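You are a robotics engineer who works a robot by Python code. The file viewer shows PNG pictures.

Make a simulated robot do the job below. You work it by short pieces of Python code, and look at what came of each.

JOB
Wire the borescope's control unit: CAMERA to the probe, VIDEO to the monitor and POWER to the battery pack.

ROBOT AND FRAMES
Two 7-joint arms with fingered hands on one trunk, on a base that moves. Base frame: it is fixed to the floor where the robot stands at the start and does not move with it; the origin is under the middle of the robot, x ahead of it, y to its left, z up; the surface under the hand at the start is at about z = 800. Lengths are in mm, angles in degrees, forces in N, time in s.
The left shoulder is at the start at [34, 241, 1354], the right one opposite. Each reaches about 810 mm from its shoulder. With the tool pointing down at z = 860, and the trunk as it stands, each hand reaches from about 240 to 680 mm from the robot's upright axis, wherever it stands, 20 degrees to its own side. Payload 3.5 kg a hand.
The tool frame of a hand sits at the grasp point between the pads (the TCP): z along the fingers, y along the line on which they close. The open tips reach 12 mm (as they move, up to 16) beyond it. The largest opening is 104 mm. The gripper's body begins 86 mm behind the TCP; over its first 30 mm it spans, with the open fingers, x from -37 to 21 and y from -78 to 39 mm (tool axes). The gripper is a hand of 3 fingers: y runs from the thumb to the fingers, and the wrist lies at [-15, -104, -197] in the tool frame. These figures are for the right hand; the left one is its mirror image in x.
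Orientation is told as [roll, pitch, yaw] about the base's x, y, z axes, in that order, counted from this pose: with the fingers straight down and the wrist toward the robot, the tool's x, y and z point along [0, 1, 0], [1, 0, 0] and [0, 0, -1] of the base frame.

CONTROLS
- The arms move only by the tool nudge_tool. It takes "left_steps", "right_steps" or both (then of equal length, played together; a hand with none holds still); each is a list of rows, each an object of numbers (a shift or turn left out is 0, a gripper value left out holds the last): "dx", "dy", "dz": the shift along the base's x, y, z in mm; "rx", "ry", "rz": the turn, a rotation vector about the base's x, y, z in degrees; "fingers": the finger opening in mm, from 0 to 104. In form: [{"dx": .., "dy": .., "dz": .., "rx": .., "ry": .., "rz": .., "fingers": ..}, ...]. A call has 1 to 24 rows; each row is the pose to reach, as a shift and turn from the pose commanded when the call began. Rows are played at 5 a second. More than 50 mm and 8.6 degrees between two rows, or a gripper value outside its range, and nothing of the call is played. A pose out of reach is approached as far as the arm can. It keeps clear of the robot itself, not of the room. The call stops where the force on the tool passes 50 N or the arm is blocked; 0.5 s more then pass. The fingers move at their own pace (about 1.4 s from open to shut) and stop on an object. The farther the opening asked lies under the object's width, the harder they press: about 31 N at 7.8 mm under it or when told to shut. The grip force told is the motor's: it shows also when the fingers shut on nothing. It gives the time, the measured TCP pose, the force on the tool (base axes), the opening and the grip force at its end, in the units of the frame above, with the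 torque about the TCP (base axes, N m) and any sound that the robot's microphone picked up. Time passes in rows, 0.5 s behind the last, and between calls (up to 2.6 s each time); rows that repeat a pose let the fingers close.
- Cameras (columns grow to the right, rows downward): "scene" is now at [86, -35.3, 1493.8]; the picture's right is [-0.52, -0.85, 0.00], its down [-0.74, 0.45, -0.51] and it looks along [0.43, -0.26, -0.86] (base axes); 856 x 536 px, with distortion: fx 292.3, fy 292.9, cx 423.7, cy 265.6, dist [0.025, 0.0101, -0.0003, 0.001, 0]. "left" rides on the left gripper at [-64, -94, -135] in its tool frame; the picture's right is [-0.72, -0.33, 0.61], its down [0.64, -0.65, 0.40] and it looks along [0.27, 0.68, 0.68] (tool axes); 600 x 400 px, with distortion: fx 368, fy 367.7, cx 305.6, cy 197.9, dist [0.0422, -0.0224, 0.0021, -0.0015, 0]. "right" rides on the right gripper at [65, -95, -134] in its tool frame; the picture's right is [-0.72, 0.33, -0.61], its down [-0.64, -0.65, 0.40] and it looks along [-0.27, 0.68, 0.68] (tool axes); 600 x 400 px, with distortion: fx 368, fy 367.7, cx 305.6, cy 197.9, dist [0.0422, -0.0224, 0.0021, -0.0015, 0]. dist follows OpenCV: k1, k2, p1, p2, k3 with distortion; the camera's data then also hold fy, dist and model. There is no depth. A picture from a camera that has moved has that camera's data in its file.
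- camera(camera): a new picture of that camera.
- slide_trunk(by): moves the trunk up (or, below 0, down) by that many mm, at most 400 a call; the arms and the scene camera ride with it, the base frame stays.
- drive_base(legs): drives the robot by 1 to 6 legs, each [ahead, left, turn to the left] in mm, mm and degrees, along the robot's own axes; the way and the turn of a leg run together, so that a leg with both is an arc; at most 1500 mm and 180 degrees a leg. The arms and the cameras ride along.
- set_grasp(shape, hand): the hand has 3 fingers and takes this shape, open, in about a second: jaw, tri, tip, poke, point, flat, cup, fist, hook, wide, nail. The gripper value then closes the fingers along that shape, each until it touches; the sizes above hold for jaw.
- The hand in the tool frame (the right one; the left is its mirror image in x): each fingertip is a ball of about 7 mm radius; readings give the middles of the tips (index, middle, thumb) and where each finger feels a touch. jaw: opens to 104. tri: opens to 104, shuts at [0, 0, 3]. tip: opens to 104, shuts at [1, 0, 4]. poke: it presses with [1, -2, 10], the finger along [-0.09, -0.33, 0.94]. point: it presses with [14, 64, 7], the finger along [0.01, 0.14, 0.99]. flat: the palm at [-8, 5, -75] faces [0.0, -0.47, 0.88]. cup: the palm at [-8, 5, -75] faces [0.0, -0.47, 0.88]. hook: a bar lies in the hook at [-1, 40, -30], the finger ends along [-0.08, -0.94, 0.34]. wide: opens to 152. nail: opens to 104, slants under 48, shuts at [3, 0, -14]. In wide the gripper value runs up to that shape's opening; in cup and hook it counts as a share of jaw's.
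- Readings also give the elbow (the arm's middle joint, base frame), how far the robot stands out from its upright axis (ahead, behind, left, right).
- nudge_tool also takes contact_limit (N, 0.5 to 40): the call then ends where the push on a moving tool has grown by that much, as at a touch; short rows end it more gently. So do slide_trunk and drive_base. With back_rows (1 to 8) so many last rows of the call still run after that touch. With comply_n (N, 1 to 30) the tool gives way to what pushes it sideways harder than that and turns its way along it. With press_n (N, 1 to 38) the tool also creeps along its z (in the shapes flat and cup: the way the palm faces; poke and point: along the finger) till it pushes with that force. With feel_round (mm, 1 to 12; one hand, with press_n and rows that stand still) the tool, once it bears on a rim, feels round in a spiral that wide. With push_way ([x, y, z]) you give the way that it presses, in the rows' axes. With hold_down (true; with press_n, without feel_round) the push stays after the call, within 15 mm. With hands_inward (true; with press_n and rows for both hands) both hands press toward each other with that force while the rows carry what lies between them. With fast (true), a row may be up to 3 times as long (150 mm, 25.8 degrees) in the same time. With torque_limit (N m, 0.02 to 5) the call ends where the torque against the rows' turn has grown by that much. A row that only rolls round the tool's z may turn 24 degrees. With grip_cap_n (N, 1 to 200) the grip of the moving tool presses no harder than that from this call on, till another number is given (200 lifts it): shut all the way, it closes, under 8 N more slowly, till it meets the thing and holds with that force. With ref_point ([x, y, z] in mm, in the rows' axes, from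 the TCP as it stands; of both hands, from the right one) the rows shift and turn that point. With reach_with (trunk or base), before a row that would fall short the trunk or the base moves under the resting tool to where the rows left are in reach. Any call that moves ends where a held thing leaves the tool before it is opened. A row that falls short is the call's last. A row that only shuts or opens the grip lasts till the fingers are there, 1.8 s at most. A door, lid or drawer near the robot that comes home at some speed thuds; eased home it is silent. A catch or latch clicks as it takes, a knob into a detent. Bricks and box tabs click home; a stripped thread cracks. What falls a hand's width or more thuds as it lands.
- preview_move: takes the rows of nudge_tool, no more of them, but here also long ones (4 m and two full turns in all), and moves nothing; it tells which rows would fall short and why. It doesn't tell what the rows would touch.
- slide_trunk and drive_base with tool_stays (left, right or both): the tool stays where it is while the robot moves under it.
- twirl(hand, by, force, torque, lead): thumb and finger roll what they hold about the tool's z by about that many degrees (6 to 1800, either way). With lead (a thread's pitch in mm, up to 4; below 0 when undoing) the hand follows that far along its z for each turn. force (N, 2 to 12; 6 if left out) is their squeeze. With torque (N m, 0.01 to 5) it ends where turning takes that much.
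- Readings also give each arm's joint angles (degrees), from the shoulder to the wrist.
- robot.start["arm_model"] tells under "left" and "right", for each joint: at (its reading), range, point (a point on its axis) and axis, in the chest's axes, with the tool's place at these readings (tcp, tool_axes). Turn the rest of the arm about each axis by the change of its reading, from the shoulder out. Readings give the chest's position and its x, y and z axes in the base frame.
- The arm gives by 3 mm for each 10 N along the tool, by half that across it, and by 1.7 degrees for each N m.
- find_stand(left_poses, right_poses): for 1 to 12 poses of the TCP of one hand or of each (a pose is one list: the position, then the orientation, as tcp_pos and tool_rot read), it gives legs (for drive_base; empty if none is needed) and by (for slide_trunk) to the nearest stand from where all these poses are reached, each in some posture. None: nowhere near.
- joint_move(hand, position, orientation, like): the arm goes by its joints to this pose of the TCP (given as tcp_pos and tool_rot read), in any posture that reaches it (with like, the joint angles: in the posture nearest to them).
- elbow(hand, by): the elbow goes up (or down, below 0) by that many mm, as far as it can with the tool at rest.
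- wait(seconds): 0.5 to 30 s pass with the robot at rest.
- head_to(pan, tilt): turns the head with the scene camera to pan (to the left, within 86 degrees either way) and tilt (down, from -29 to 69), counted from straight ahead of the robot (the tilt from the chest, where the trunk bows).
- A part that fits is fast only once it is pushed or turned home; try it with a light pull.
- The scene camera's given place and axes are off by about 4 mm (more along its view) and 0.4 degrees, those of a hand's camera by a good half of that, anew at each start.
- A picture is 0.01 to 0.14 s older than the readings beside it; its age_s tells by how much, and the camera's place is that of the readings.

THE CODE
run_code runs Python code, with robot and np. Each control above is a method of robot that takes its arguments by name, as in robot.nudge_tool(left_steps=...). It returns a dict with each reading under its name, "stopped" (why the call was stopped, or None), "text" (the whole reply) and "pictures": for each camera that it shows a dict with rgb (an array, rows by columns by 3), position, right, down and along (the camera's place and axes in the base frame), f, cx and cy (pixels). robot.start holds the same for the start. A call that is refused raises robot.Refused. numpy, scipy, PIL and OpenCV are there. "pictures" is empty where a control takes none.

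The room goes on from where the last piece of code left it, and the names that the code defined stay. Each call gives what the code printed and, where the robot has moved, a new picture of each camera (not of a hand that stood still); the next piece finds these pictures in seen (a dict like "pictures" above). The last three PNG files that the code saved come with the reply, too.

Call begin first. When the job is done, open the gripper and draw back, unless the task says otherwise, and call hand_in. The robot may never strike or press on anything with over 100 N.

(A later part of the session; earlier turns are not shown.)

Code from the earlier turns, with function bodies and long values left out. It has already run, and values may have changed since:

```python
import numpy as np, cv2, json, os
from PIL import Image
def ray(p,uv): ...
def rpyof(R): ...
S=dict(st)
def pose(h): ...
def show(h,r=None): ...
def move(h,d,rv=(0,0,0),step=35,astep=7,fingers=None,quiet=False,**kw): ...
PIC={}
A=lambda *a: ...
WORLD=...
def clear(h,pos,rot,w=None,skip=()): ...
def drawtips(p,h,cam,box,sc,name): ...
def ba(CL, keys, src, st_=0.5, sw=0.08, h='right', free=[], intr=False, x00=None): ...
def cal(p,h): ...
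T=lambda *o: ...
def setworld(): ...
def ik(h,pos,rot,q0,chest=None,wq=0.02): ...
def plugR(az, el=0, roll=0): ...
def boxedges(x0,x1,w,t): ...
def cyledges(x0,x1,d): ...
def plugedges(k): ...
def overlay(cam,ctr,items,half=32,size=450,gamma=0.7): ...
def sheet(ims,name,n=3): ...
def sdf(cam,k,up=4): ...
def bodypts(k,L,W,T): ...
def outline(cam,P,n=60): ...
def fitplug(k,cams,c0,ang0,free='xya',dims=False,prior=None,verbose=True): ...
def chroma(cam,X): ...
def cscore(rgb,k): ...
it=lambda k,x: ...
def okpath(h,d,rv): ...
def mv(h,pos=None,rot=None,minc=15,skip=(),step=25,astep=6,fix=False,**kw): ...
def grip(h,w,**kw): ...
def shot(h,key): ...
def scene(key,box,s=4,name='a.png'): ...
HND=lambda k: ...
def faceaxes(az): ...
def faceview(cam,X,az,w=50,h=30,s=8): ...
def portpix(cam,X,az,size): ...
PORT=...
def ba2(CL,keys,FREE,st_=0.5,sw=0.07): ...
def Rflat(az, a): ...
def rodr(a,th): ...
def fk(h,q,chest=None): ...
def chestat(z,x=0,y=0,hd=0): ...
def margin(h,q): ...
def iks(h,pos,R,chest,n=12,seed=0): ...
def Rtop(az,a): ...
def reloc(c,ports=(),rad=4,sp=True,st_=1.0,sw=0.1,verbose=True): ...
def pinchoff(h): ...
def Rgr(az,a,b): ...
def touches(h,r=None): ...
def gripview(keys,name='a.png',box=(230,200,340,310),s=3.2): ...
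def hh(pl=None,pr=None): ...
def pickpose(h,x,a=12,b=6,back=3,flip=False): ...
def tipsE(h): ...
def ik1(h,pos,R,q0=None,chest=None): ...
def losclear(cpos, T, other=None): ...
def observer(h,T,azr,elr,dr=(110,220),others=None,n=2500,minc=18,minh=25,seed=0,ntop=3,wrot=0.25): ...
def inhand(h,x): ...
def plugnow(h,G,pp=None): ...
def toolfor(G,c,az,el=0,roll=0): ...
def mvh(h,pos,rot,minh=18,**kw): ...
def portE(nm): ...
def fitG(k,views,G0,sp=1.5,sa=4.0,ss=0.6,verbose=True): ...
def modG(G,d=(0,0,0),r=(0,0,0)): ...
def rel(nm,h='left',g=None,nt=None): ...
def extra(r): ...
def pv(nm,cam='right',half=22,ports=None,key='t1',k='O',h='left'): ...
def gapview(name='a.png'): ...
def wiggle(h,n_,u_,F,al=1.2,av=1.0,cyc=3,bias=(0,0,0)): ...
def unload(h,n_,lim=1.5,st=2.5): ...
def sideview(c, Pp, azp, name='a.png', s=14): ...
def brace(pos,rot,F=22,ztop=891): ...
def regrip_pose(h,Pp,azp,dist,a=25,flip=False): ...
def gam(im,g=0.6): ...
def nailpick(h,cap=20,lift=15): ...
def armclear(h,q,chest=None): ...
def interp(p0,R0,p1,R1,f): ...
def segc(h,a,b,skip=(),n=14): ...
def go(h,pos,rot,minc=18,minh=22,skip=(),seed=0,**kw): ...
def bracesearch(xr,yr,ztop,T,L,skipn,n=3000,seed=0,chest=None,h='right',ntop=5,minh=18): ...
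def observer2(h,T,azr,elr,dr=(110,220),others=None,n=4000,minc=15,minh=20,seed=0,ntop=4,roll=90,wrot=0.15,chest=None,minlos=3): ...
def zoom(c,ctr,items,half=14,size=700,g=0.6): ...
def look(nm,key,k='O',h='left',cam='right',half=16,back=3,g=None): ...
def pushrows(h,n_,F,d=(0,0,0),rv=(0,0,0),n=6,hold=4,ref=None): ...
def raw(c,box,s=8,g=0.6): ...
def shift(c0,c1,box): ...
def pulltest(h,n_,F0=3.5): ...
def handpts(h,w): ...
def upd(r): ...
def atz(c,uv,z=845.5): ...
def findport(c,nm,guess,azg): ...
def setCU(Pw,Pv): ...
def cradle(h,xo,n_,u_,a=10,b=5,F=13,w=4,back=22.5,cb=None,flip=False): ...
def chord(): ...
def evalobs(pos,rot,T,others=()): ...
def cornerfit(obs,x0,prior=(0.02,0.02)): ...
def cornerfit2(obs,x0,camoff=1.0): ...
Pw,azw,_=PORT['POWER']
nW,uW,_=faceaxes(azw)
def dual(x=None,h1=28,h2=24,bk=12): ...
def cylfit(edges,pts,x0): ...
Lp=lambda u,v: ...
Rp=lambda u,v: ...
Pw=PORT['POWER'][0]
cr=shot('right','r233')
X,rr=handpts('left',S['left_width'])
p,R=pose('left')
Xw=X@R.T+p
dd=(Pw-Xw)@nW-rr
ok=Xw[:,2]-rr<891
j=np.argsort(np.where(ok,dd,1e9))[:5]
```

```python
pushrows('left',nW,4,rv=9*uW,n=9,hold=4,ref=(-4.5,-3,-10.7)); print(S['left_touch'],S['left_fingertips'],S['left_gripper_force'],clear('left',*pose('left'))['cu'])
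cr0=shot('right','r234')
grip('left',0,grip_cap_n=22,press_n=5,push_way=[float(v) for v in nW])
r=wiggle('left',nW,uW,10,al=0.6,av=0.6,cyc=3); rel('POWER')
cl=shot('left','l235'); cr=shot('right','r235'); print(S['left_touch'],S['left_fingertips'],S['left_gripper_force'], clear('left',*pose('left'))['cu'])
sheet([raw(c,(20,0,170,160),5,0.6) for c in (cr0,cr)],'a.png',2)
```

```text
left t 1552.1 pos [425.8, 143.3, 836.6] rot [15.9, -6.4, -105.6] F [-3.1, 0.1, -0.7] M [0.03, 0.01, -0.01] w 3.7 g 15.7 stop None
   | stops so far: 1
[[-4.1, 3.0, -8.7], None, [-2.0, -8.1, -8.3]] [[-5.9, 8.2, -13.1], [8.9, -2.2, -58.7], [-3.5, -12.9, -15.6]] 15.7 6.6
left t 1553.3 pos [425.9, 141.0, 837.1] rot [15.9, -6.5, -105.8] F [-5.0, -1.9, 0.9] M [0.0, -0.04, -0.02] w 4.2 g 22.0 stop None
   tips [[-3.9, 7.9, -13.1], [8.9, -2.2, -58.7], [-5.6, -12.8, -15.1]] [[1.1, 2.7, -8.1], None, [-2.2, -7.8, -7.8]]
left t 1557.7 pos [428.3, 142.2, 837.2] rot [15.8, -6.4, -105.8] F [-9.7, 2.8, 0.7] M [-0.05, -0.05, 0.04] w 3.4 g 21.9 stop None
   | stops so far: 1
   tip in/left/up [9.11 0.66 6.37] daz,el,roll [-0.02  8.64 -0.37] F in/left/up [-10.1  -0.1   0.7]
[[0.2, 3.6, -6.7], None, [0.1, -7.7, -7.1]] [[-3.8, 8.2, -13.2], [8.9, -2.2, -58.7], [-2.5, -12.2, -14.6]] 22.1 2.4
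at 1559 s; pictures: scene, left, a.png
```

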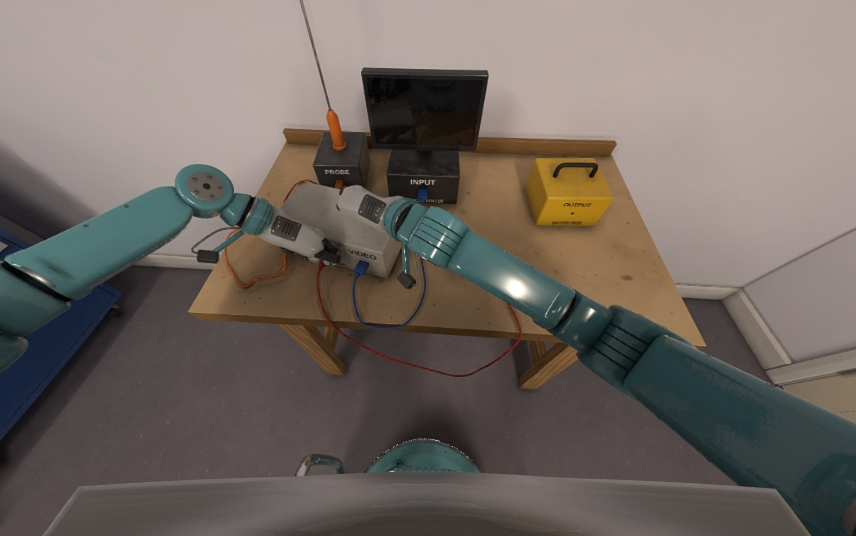

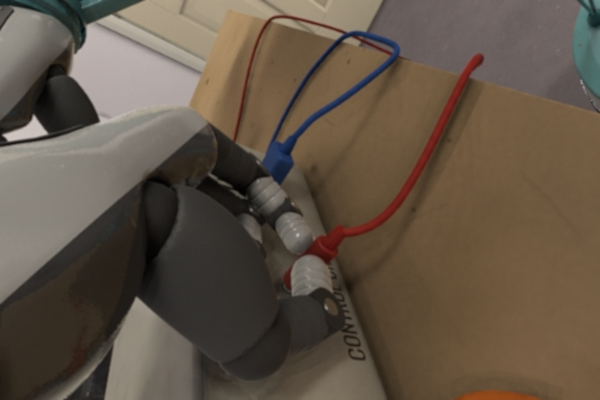

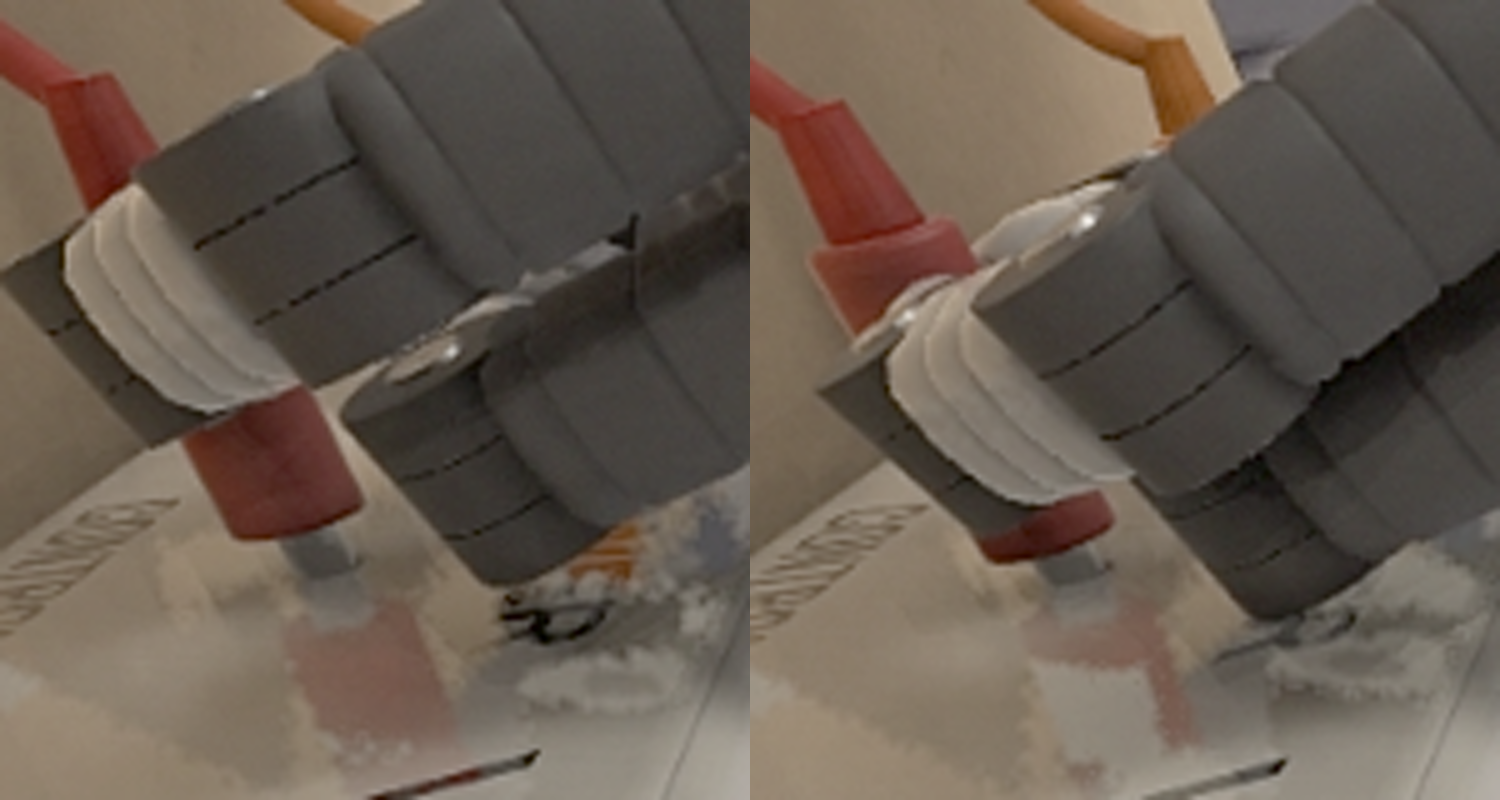

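```python
pushrows('left',nW,3,n=2,hold=8)
grip('left',0,grip_cap_n=8,press_n=2,push_way=[float(v) for v in nW])
grip('left',22); move('left',-5*nW+A(0,0,1),step=2,contact_limit=3)
cl=shot('left','l236'); cr=shot('right','r236'); print(S['left_fingertips'],S['left_touch'] if 'left_touch' in S else None)
xo=np.r_[Pw-17*nW,azw,0,0]
dual(xo,h2=30,bk=18)
```

```text
left t 1560.9 pos [430.7, 143.5, 838.1] rot [16.0, -6.4, -105.6] F [-3.2, 2.2, 0.3] M [-0.04, 0.0, 0.08] w 3.4 g 21.9 stop None
   | stops so far: 1
left t 1561.9 pos [429.4, 142.9, 838.5] rot [16.0, -6.4, -105.7] F [-2.1, 1.1, 3.6] M [0.04, -0.03, -0.02] w 4.6 g 8.3 stop None
   tips [[-4.7, 7.9, -13.9], [8.9, -2.2, -58.7], [-0.7, -12.4, -16.3]] [[-2.1, 3.0, -8.8], None, [-3.3, -8.1, -8.0]]
left t 1563.3 pos [430.4, 140.5, 837.2] rot [16.0, -6.4, -105.7] F [0.3, 0.9, 0.4] M [-0.01, 0.03, -0.01] w 21.9 g 0.1 stop None
   tips [[-3.0, 18.1, -13.6], [9.7, -4.0, -47.7], [-1.5, -19.5, -14.8]] None
left t 1564.3 pos [423.9, 142.0, 838.4] rot [16.0, -6.4, -105.7] F [-0.4, 0.2, -0.8] M [-0.05, 0.0, 0.0] w 22.0 g 0.1 stop None
[[-3.0, 18.1, -13.6], [9.7, -4.0, -47.7], [-1.5, -19.5, -14.8]] None
at 1565 s; pictures: scene, left, a.png
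```

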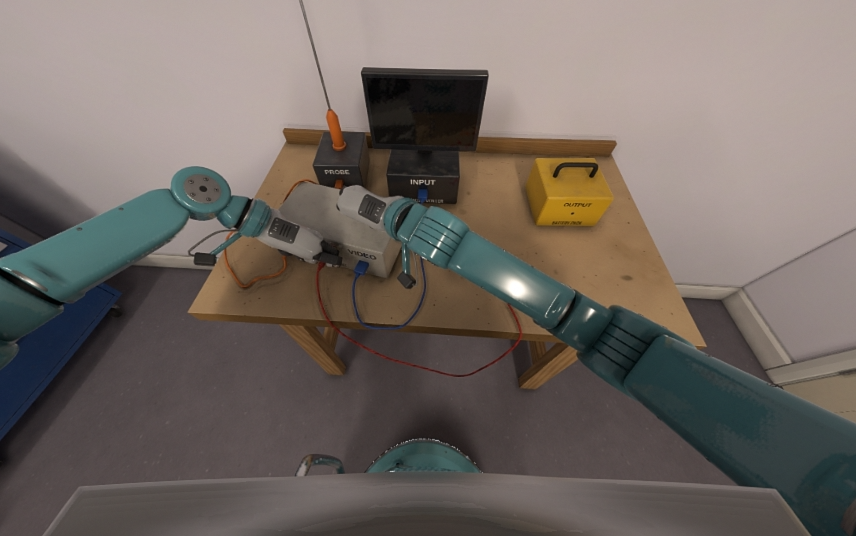

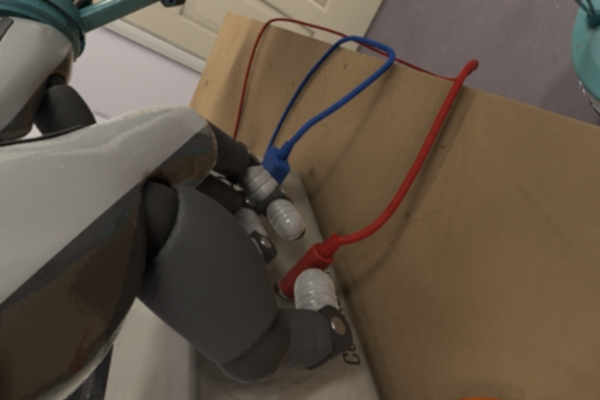

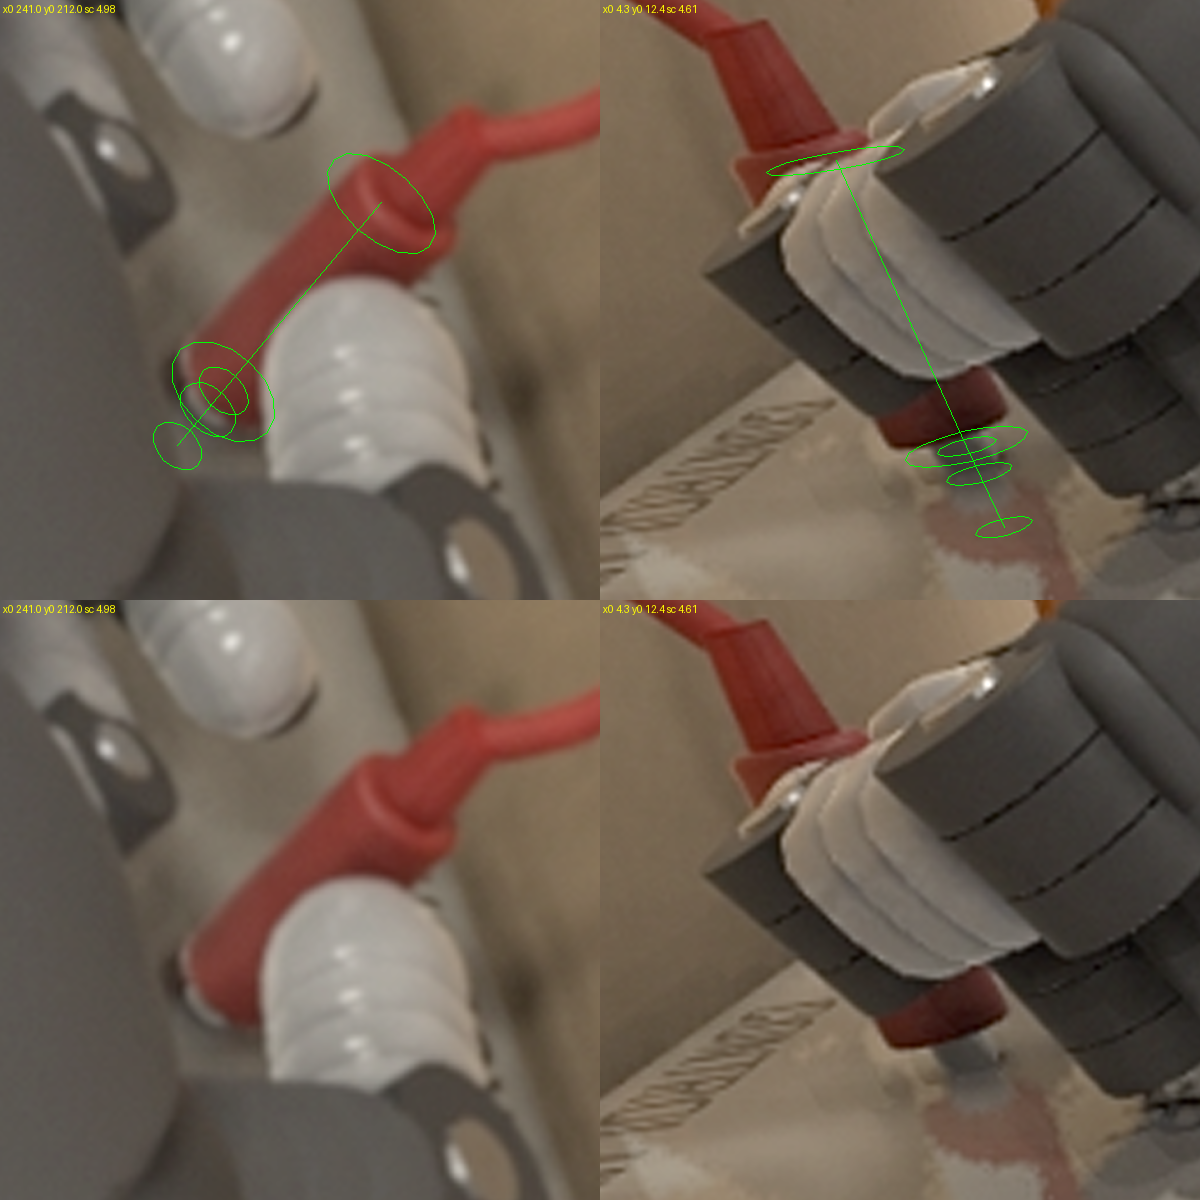

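```python
Rg=Rgr(azw,12,6)
tg=Pw-38*nW+A(0,0,-1.5)-Rg@A(-3.3,-1.8,-12.8)
mvh('left',tg,Rg,step=2.5,astep=2,skip=('cu',),contact_limit=3,fix=True)
grip('left',0,grip_cap_n=5); print(touches('left'),[((t-Pw)@nW,(t-Pw)@uW,t[2]) for t in touches('left') if t is not None])
cl=shot('left','l237'); cr=shot('right','r237'); dual(xo,h2=32,bk=20)
```

```text
left t 1568.0 pos [412.3, 145.3, 832.8] rot [12.0, -6.0, -107.9] F [0.1, 0.1, -0.3] M [0.0, 0.03, -0.01] w 22.0 g 0.0 stop None
   q [56.1, 48.7, -58.2, 87.4, 105.5, -68.5, -88.9] {'table': 35.5, 'pv': 23.8, 'pc': 18.7}
left t 1569.9 pos [412.1, 145.3, 833.0] rot [12.0, -6.0, -107.9] F [-0.6, 0.1, 0.9] M [-0.01, -0.01, -0.01] w 2.7 g 4.7 stop None
   tips [[-4.2, 6.0, -14.4], [7.5, -4.1, -55.5], [-2.8, -11.3, -16.3]] [[-0.3, -0.2, -8.8], None, [0.3, -7.1, -10.3]]
[array([410.4, 147. , 841.5]), None, array([412.8, 153.6, 842.3])] [(-33.61246819025847, 2.4293995469796386, 841.5), (-33.20346152194646, -4.581500077553321, 842.3)]
at 1571 s; pictures: scene, left, a.png
```

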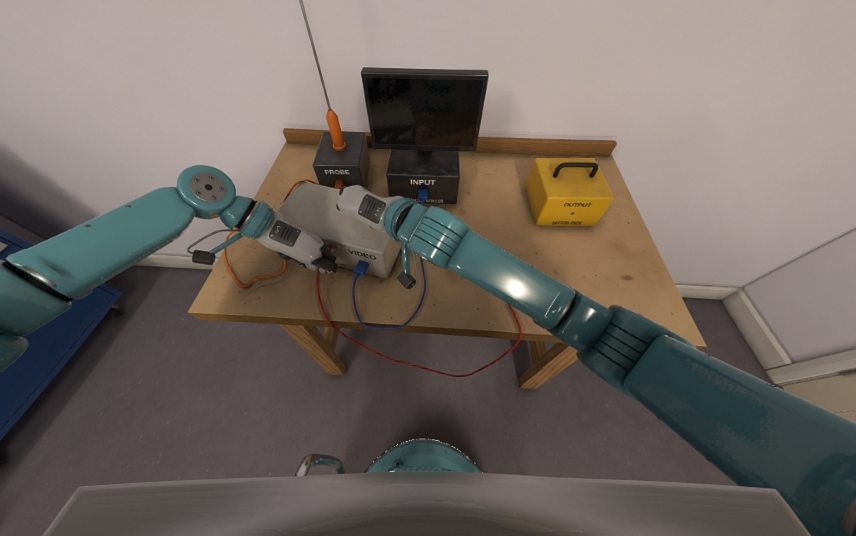

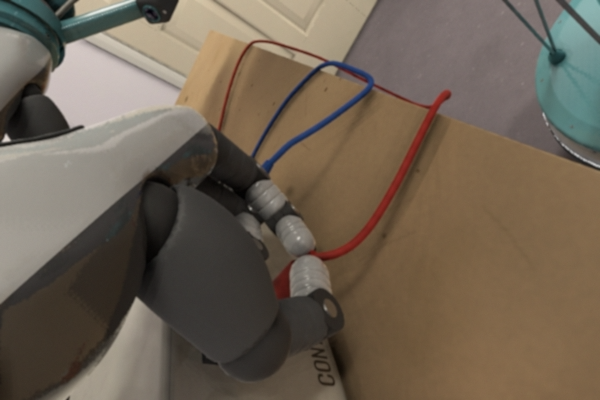

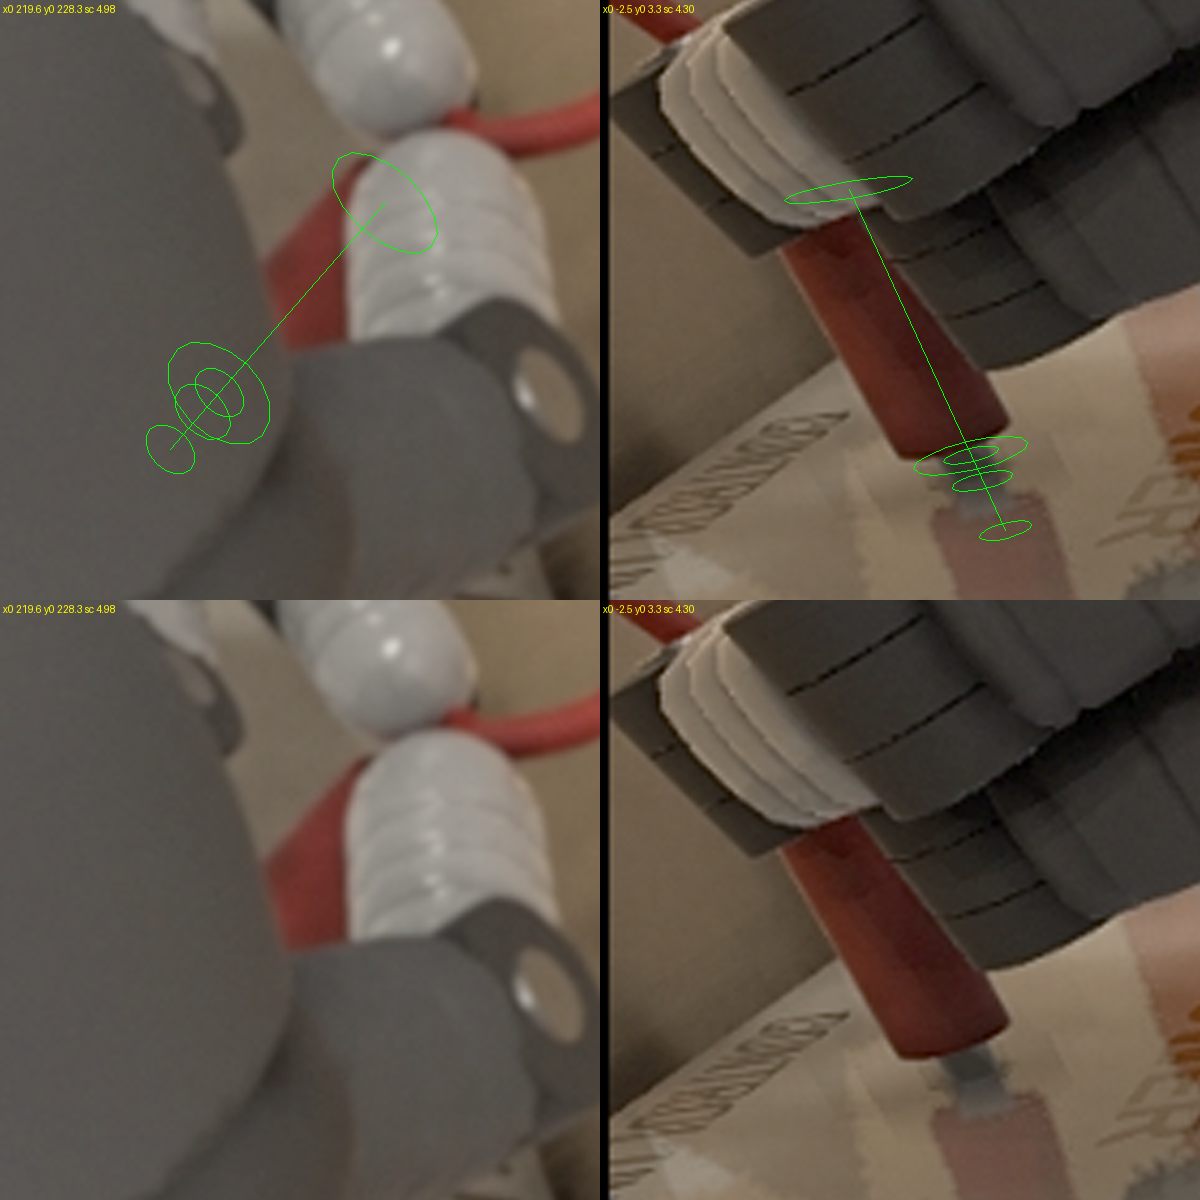

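```python
grip('left',0,grip_cap_n=12)
pushrows('left',nW,5,d=A(0,0,2.0)+0.5*uW,n=4,hold=6); tl=lambda:print([(round((t-Pw)@nW,1),round((t-Pw)@uW,1),t[2]) for t in touches('left') if t is not None],S['left_width'],S['left_gripper_force']); tl()
c0=shot('right','r238')
r=wiggle('left',nW,uW,12,al=0.7,av=0.7,cyc=3); tl()
cl=shot('left','l239'); cr=shot('right','r239')
sheet([overlay(c,Pw-16*nW,it('R',xo),half=28,size=700) for c in (c0,cr)],'a.png',2)
```

```text
left t 1571.6 pos [412.0, 145.4, 832.7] rot [12.0, -6.0, -107.9] F [-1.6, -0.1, 0.7] M [0.0, -0.03, 0.01] w 1.1 g 12.2 stop None
   tips [[-4.4, 5.0, -13.7], [7.3, -2.8, -57.0], [-3.4, -12.3, -15.1]] [[-0.3, -1.5, -9.4], None, [-0.6, -6.6, -9.9]]
left t 1573.8 pos [411.7, 144.8, 833.6] rot [12.1, -5.9, -108.0] F [-4.7, 0.7, -0.2] M [0.0, -0.02, 0.02] w 0.7 g 11.8 stop None
   | stops so far: 1
[(-34.3, 3.3, 842.0), (-34.8, -2.7, 841.9)] 0.7 11.8
left t 1578.7 pos [416.0, 142.7, 833.5] rot [12.0, -5.9, -108.0] F [-9.3, 3.0, -0.2] M [-0.03, -0.05, 0.08] w 0.6 g 12.0 stop None
   | heard: snap | stops so far: 1
[(-30.2, 3.6, 842.6), (-32.0, -2.5, 842.4)] 0.6 12.0
at 1580 s; pictures: scene, left, a.png
```

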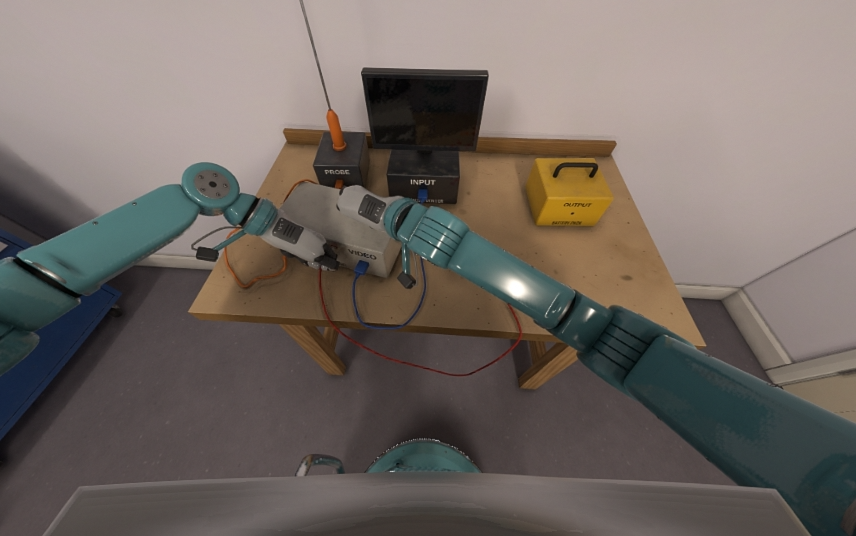

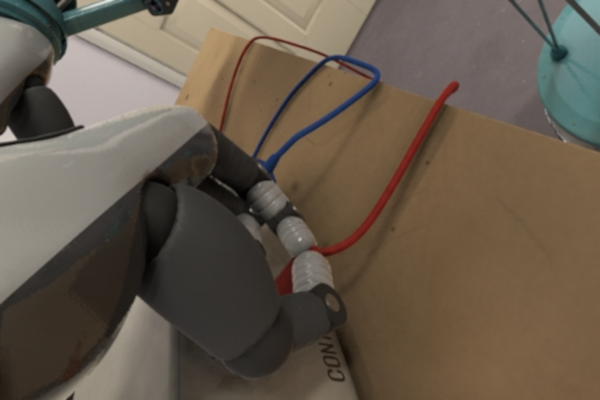

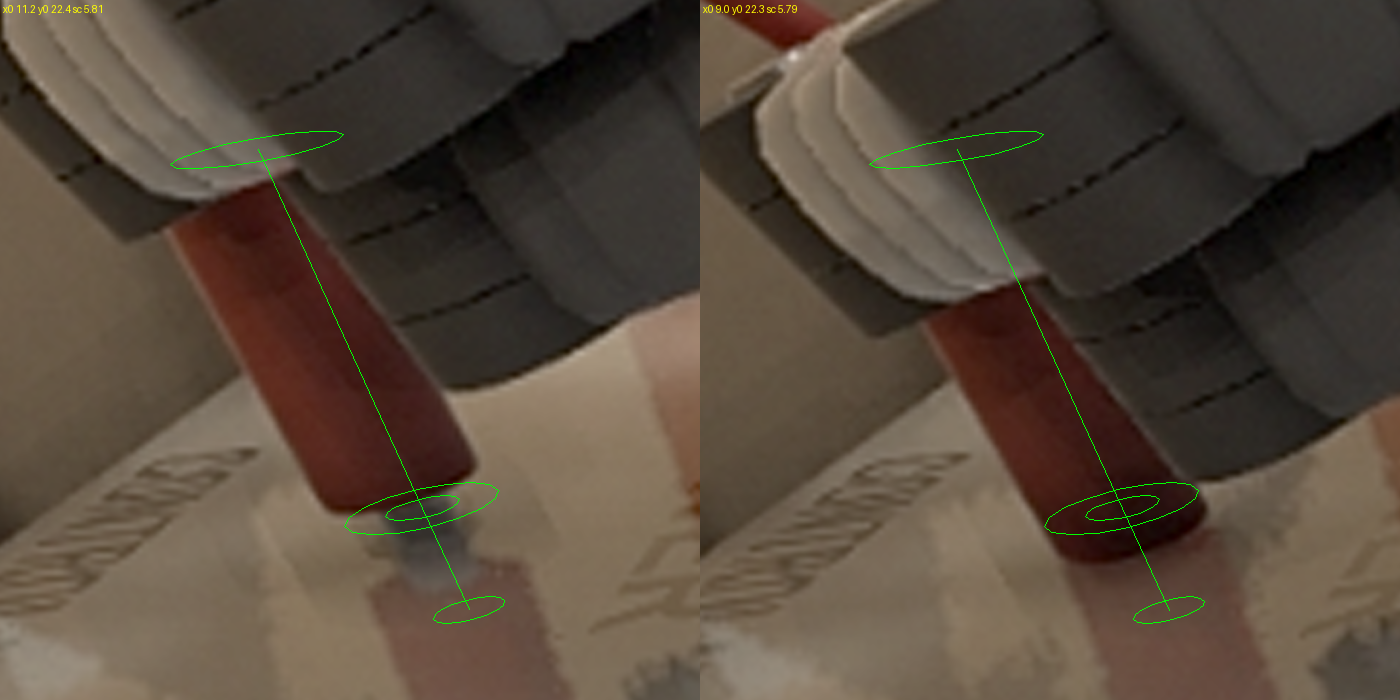

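```python
r=wiggle('left',nW,uW,12,al=0.5,av=0.5,cyc=2,bias=(0,0,1.0)); tl(); c1=shot('right','r240')
unload('left',nW); tl(); c2=shot('right','r241')
F=pulltest('left',nW,F0=2.5); tl(); c3=shot('right','r242')
pushrows('left',nW,11,n=2,hold=14); tl(); c4=shot('right','r243')
sheet([overlay(c,Pw-4*nW,[],half=14,size=450) for c in (c1,c2,c3,c4)],'a.png',4)
```

```text
left t 1582.9 pos [417.5, 143.3, 833.8] rot [12.0, -5.9, -108.1] F [-11.6, 3.0, -0.5] M [-0.06, -0.07, 0.01] w 0.6 g 12.0 stop None
   | stops so far: 1
[(-28.9, 3.0, 841.6), (-30.5, -3.6, 842.8)] 0.6 12.0
left t 1585.8 pos [415.6, 143.6, 834.9] rot [12.1, -5.9, -107.9] F [1.8, 0.1, -0.1] M [0.01, 0.03, 0.0] w 0.4 g 12.0 stop None
[(-30.8, 3.6, 844.1), (-32.7, -2.8, 845.7)] 0.4 12.0
pull 1.3; pull 2.4; pull 2.8; 
[(-33.0, 4.2, 844.4), (-32.4, -2.1, 843.7)] 0.1 12.2
left t 1593.3 pos [417.4, 143.3, 833.0] rot [12.0, -5.8, -108.0] F [-10.0, 2.3, -0.1] M [-0.03, -0.06, 0.0] w 0.6 g 11.7 stop None
   | stops so far: 1
[(-28.7, 3.2, 842.8), (-31.0, -4.3, 843.5)] 0.6 11.7
at 1594 s; pictures: scene, a.png
```

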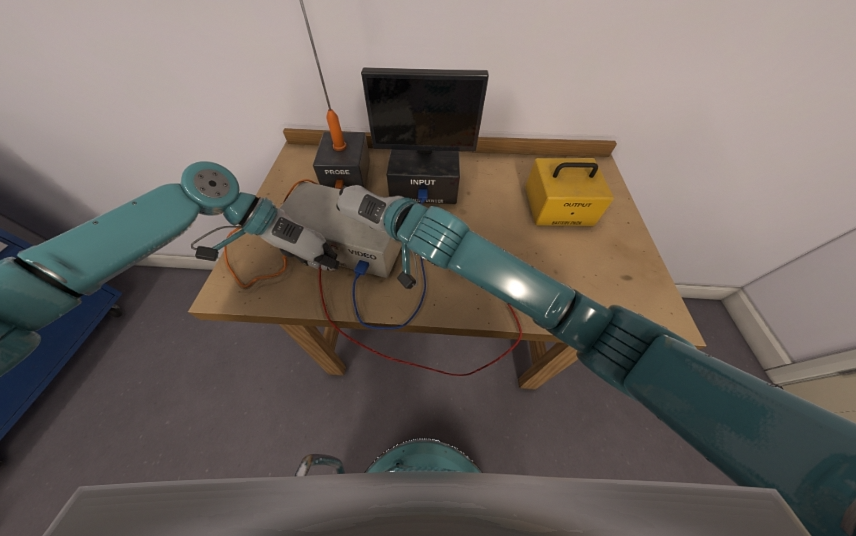

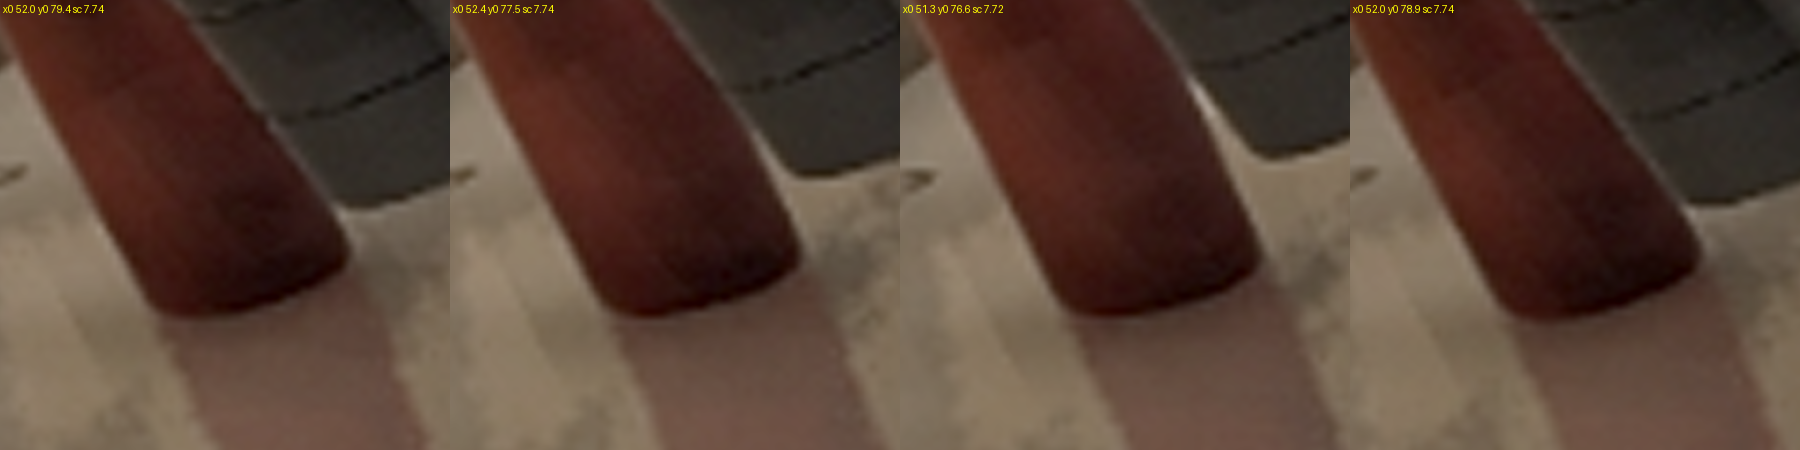

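```python
pushrows('left',nW,2.5,n=2,hold=8); grip('left',0,grip_cap_n=5,press_n=2,push_way=[float(v) for v in nW])
grip('left',22); move('left',A(0,0,16)-2*nW,step=4,contact_limit=3); move('left',A(0,0,44)-8*nW,step=8,contact_limit=4)
c1=shot('right','r244'); cl=shot('left','l244')
xo=np.r_[Pw-14.2*nW,azw,0,0]
sheet(zoom(c1,Pw-14*nW,it('R',xo),half=26,size=600)+zoom(cl,Pw-14*nW,it('R',xo),half=26,size=600),'a.png',2)
WORLD['pw']=(Pw-20*nW,A(20,6,6),plugR(azw))
go('right',A(470,-330,1000),[-10,-10,35],contact_limit=5)
cr=shot('right','r245'); p=scene('s245',(200,100,700,480),2,'b.png')
```

```text
left t 1596.0 pos [416.2, 143.8, 834.0] rot [12.3, -5.8, -108.0] F [-2.6, 0.5, -0.8] M [-0.01, -0.01, 0.01] w 0.5 g 12.4 stop None
   | stops so far: 1
left t 1597.0 pos [415.9, 144.0, 834.4] rot [12.3, -5.8, -108.0] F [-3.1, 1.1, 0.2] M [0.01, -0.04, 0.03] w 0.0 g 5.4 stop None
   tips [[-4.2, 5.2, -12.9], [7.7, -1.2, -58.7], [-3.8, -10.9, -15.0]] [[-2.0, 0.3, -9.8], None, [-2.3, -6.1, -10.9]]
left t 1598.1 pos [418.0, 141.3, 834.8] rot [12.4, -5.8, -108.0] F [0.0, 1.3, 0.3] M [0.04, -0.03, 0.01] w 23.3 g 0.1 stop None
   tips [[-2.5, 19.0, -14.0], [9.2, -3.9, -47.5], [-2.3, -18.9, -15.1]] None
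left t 1599.6 pos [415.6, 142.4, 851.5] rot [12.3, -5.8, -108.1] F [0.7, -0.1, -0.3] M [0.05, -0.01, 0.03] w 23.3 g 0.0 stop None
left t 1601.8 pos [408.4, 144.2, 893.6] rot [12.3, -5.8, -107.9] F [-0.1, 0.3, 0.0] M [0.02, 0.0, -0.03] w 23.3 g 0.1 stop None
right t 1619.4 pos [469.0, -329.4, 998.3] rot [-10.1, -9.7, 34.9] F [-0.5, 0.3, 0.0] M [0.02, -0.01, 0.0] w 0.0 g 0.0 stop None
   q [48.3, 56.4, -27.3, 116.3, 59.8, -70.0, 3.1] {'cu': 24.3}
at 1620 s; pictures: scene, right, left, a.png, b.png
```

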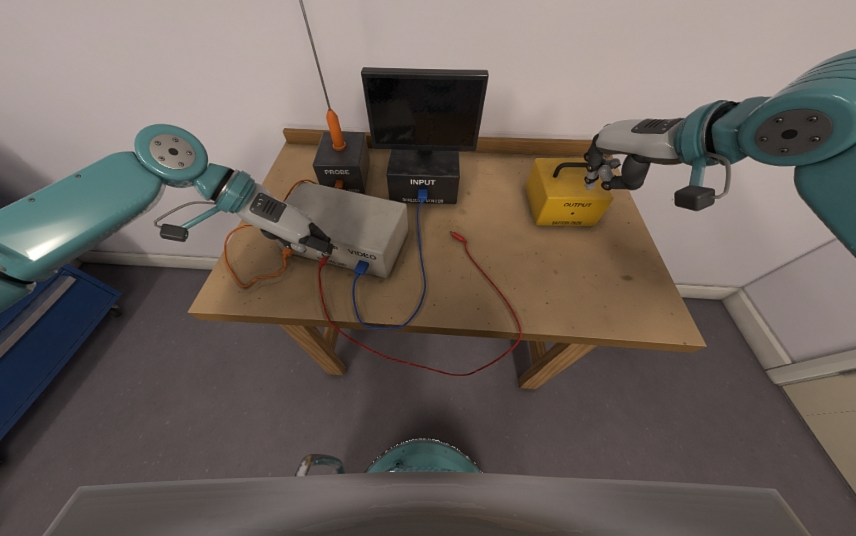

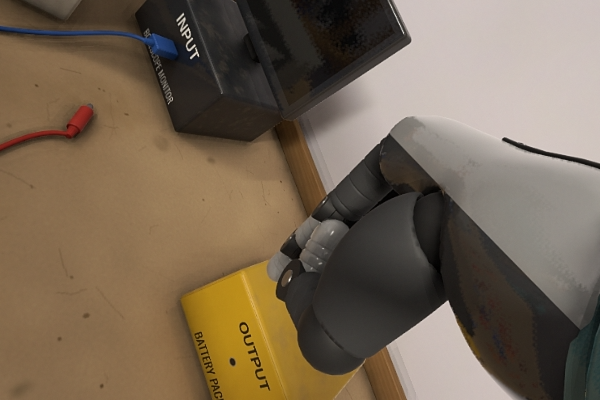

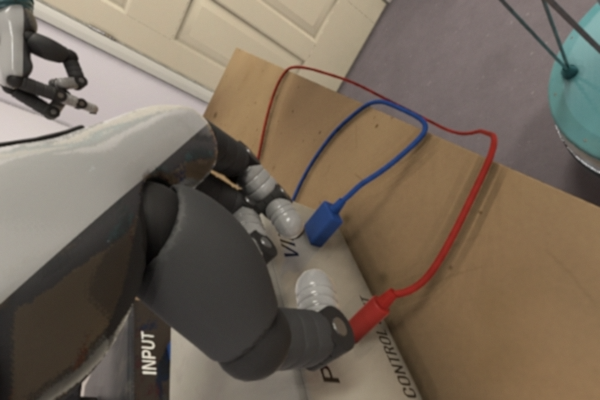

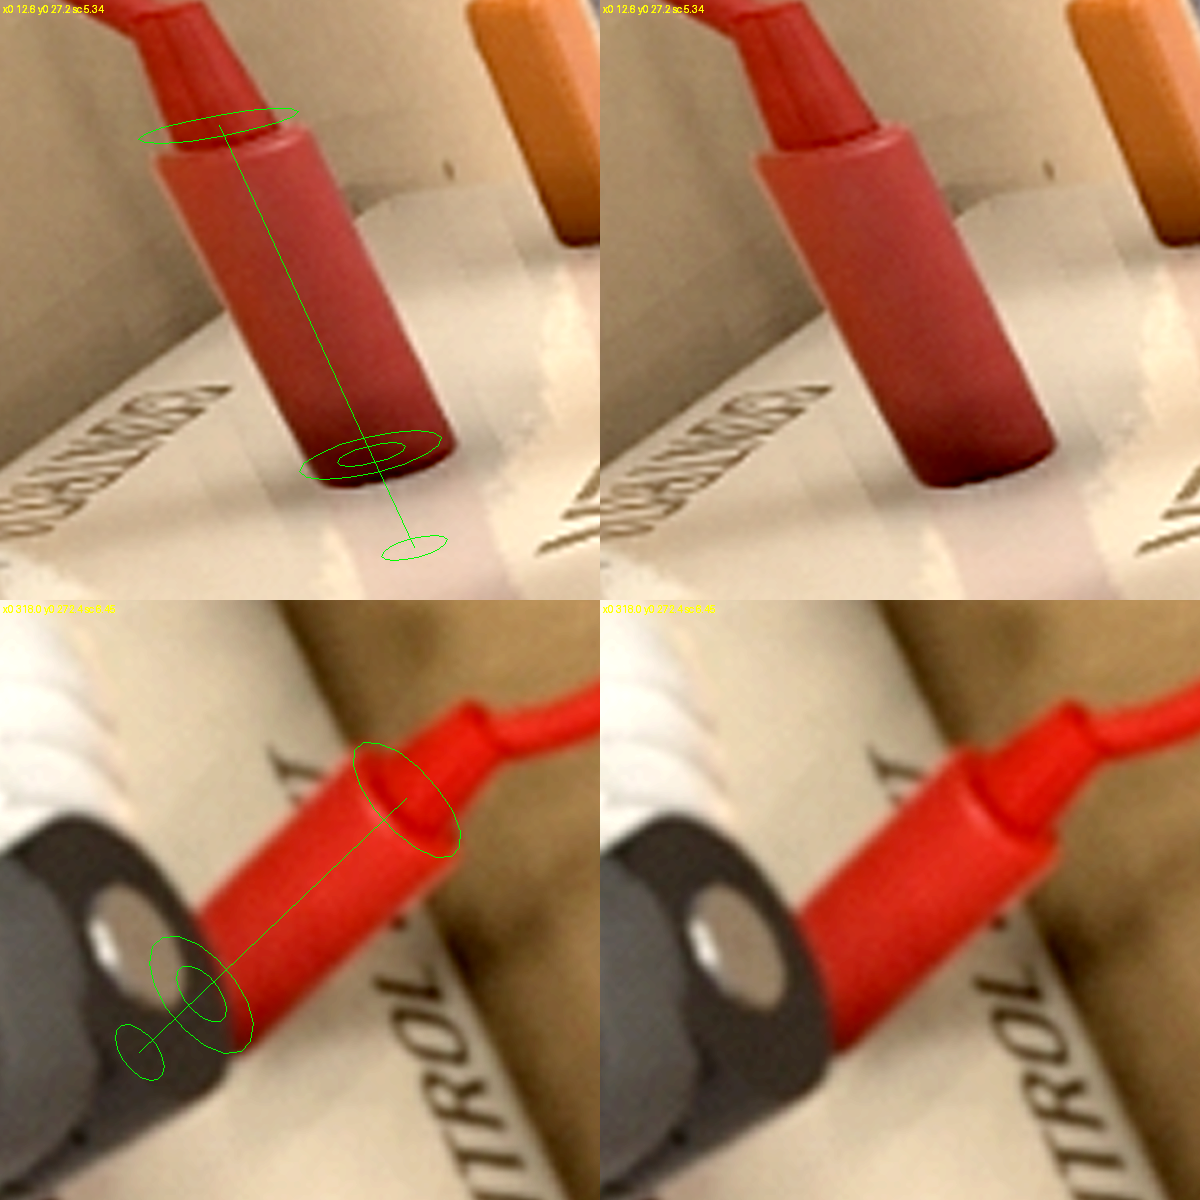

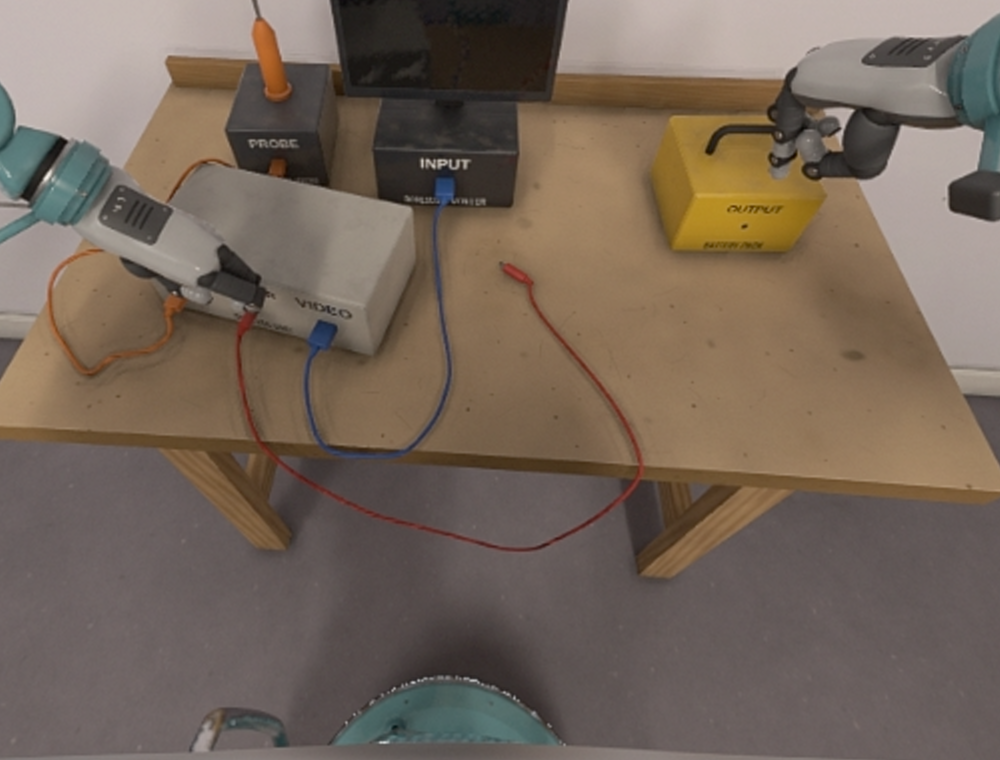

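```python
xrb=fitplug('R',[cr],(521,-134,806.2),[55,0,0],free='xya')
print(findport(cr,'OUTPUT',*PORT['OUTPUT'][:2]))
Po,azo,_=PORT['OUTPUT']; nO,uO,_=faceaxes(azo)
GR=(A(4.5,-1.3,-10.4),Rgr(0,14,6).T@plugR(0))
poses={'pick':pickpose('left',xrb,14,6,7),'ins':toolfor(GR,Po-14*nO,azo)}
for k,(p,R) in poses.items(): print(k,p,rpyof(R).round(0),{a:v for a,v in clear('left',p,R,24).items() if v<60})
for bx in(-40,10,50):
  for by in(-150,-250,-350,-420):
        ch=chestat(1184,bx,by); o=[]
        for k,(p,R) in poses.items():
            q,e=ik1('left',p,R,chest=ch); o.append((k,round(e,1),round(margin('left',q)),armclear('left',q,ch)))
        print(bx,by,o)
ob=observer2('right',Po-3*nO,(azo+64,azo+76),(-40,-15),dr=(130,240),others=[poses['ins'],(poses['ins'][0]+A(-20,0,50),poses['ins'][1])],n=8000,minc=20,minh=28,ntop=6,wrot=0.1,seed=1,chest=chestat(1184,10,-380))
```

```text
R c [ 520.1  -134.17  806.2 ] az,el,roll [49.26  0.    0.  ] dims [28.  11.5 11.5] med|r| 0.26
(array([ 554.67, -388.88,  845.5 ]), array([232.13, 361.48]), 58.08850860595703)
pick [ 520.45 -136.02  794.04] [ 14.  -6. -42.] {'table': -3.0}
ins [ 538.51 -389.77  834.51] [ 14.  -6. -93.] {'table': 37.5, 'bat': 1.6}
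-40 -150 [('pick', 0.0, 40, 51.8), ('ins', 34.6, 1, 39.0)]
-40 -250 [('pick', 0.0, 50, 58.8), ('ins', 0.0, 11, 3.8)]
-40 -350 [('pick', 0.0, 49, 58.8), ('ins', 0.0, 33, 3.8)]
-40 -420 [('pick', 0.0, 52, 58.8), ('ins', 0.0, 44, 3.8)]
10 -150 [('pick', 0.0, 45, 44.5), ('ins', 9.6, 1, 12.0)]
10 -250 [('pick', 0.0, 38, 53.4), ('ins', 0.0, 23, 3.8)]
10 -350 [('pick', 0.0, 37, 58.8), ('ins', 0.0, 41, 3.8)]
10 -420 [('pick', 0.0, 40, 58.8), ('ins', 0.0, 51, 3.8)]
50 -150 [('pick', 0.0, 38, 37.3), ('ins', 0.0, 5, 3.8)]
50 -250 [('pick', 0.0, 30, 49.4), ('ins', 0.0, 27, 3.8)]
50 -350 [('pick', 0.0, 28, 58.8), ('ins', 0.0, 45, 3.8)]
50 -420 [('pick', 0.0, 31, 58.8), ('ins', 0.0, 50, 3.8)]
95 candidates
tcp [ 587. -505.  842.] rpy [15. -9. 32.] az/el/d 63 -36 214 uv [112. 105.] cl 27.9 hh 76.1 q [ 52.  36. -53.  85.  66. -46.   5.]
tcp [ 605. -505.  848.] rpy [  4. -24.  43.] az/el/d 64 -25 217 uv [112.  86.] cl 27.6 hh 80.7 q [ 49.  38. -53.  84.  76. -31. -21.]
tcp [ 628. -503.  864.] rpy [-10. -26.  55.] az/el/d 67 -24 212 uv [94. 48.] cl 21.9 hh 88.2 q [ 47.  33. -46.  83.  73. -33. -37.]
tcp [ 598. -511.  838.] rpy [ 26. -20.  21.] az/el/d 64 -27 218 uv [ 48. 146.] cl 24.4 hh 91.5 q [ 47.  40. -55.  84.  77. -25.   2.]
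tcp [ 607. -507.  853.] rpy [ 13. -23.  36.] az/el/d 66 -28 221 uv [ 76. 119.] cl 29.4 hh 87.5 q [ 51.  38. -55.  83.  81. -30. -15.]
tcp [ 611. -515.  858.] rpy [ -5. -30.  48.] az/el/d 63 -20 221 uv [99. 64.] cl 36.6 hh 87.1 q [ 43.  38. -47.  88.  73. -26. -29.]
at 1620 s; pictures: none, as the robot has not moved
```

```python
ps=PIC['s245']
for uv in [(735,297),(790,350),(855,410),(680,297)]:
    o,d=ray(ps,uv); print(uv,(o-d*o[2]/d[2]).round())
print(S['stands out'],S['right_elbow'],S['left_elbow'])
```

```text
(735, 297) [  816. -1599.     0.]
(790, 350) [  555. -1659.     0.]
(855, 410) [  329. -1711.     0.]
(680, 297) [  814. -1343.     0.]
[577.0, 240.0, 538.0, 562.0] [137.8, -539.9, 1061.3] [178.0, 408.8, 1066.4]
at 1620 s; pictures: none, as the robot has not moved
```

```python
go('left',A(390,90,965),Rgr(25,14,6))
r=upd(robot.drive_base(legs=[[65,-280,0]])); print(S['robot x, y, heading'],r['stopped']); show('left'); show('right')
pk=pickpose('left',xrb,14,6,7)
go('left',pk[0]+A(0,0,75),pk[1])
cl=shot('left','l246'); cr=shot('right','r246')
xrb=fitplug('R',[cl],xrb[:3],xrb[3:6],free='xya')
print(findport(cr,'OUTPUT',*PORT['OUTPUT'][:2]))
sheet([overlay(cl,xrb[:3],it('R',xrb),size=600),overlay(cr,Po,portE('OUTPUT'),size=600)],'a.png',2)
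```

```text
left t 1621.9 pos [388.6, 91.4, 965.7] rot [13.8, -5.8, -66.1] F [0.1, 0.2, -0.4] M [0.02, -0.04, 0.0] w 23.3 g 0.1 stop None
   q [63.9, 56.7, -56.3, 128.1, 66.3, -60.7, -3.9] {'cu': 33.2}
[-1.4, -332.8, -0.1] None
left t 1624.2 pos [453.7, -190.6, 966.9] rot [13.9, -5.8, -66.1] F [-0.2, -0.2, 0.8] M [0.0, 0.01, -0.02] w 23.3 g 0.1 stop None
right t 1624.2 pos [532.8, -613.4, 999.0] rot [-10.1, -9.7, 34.9] F [0.1, 0.9, -1.3] M [0.02, -0.02, -0.01] w 0.0 g 0.1 stop None
left t 1625.8 pos [519.8, -135.6, 866.5] rot [13.9, -6.0, -42.2] F [-0.5, -0.2, -0.1] M [-0.01, -0.01, 0.0] w 23.3 g 0.0 stop None
   q [51.1, 53.4, -57.5, 115.1, 40.0, -54.3, 13.6] {}
R c [ 520.49 -134.39  806.2 ] az,el,roll [48.74  0.    0.  ] dims [28.  11.5 11.5] med|r| 0.21
(array([ 554.59, -389.11,  845.5 ]), array([53.51, 60.25]), 34.00373840332031)
at 1627 s; pictures: scene, right, left, a.png
```

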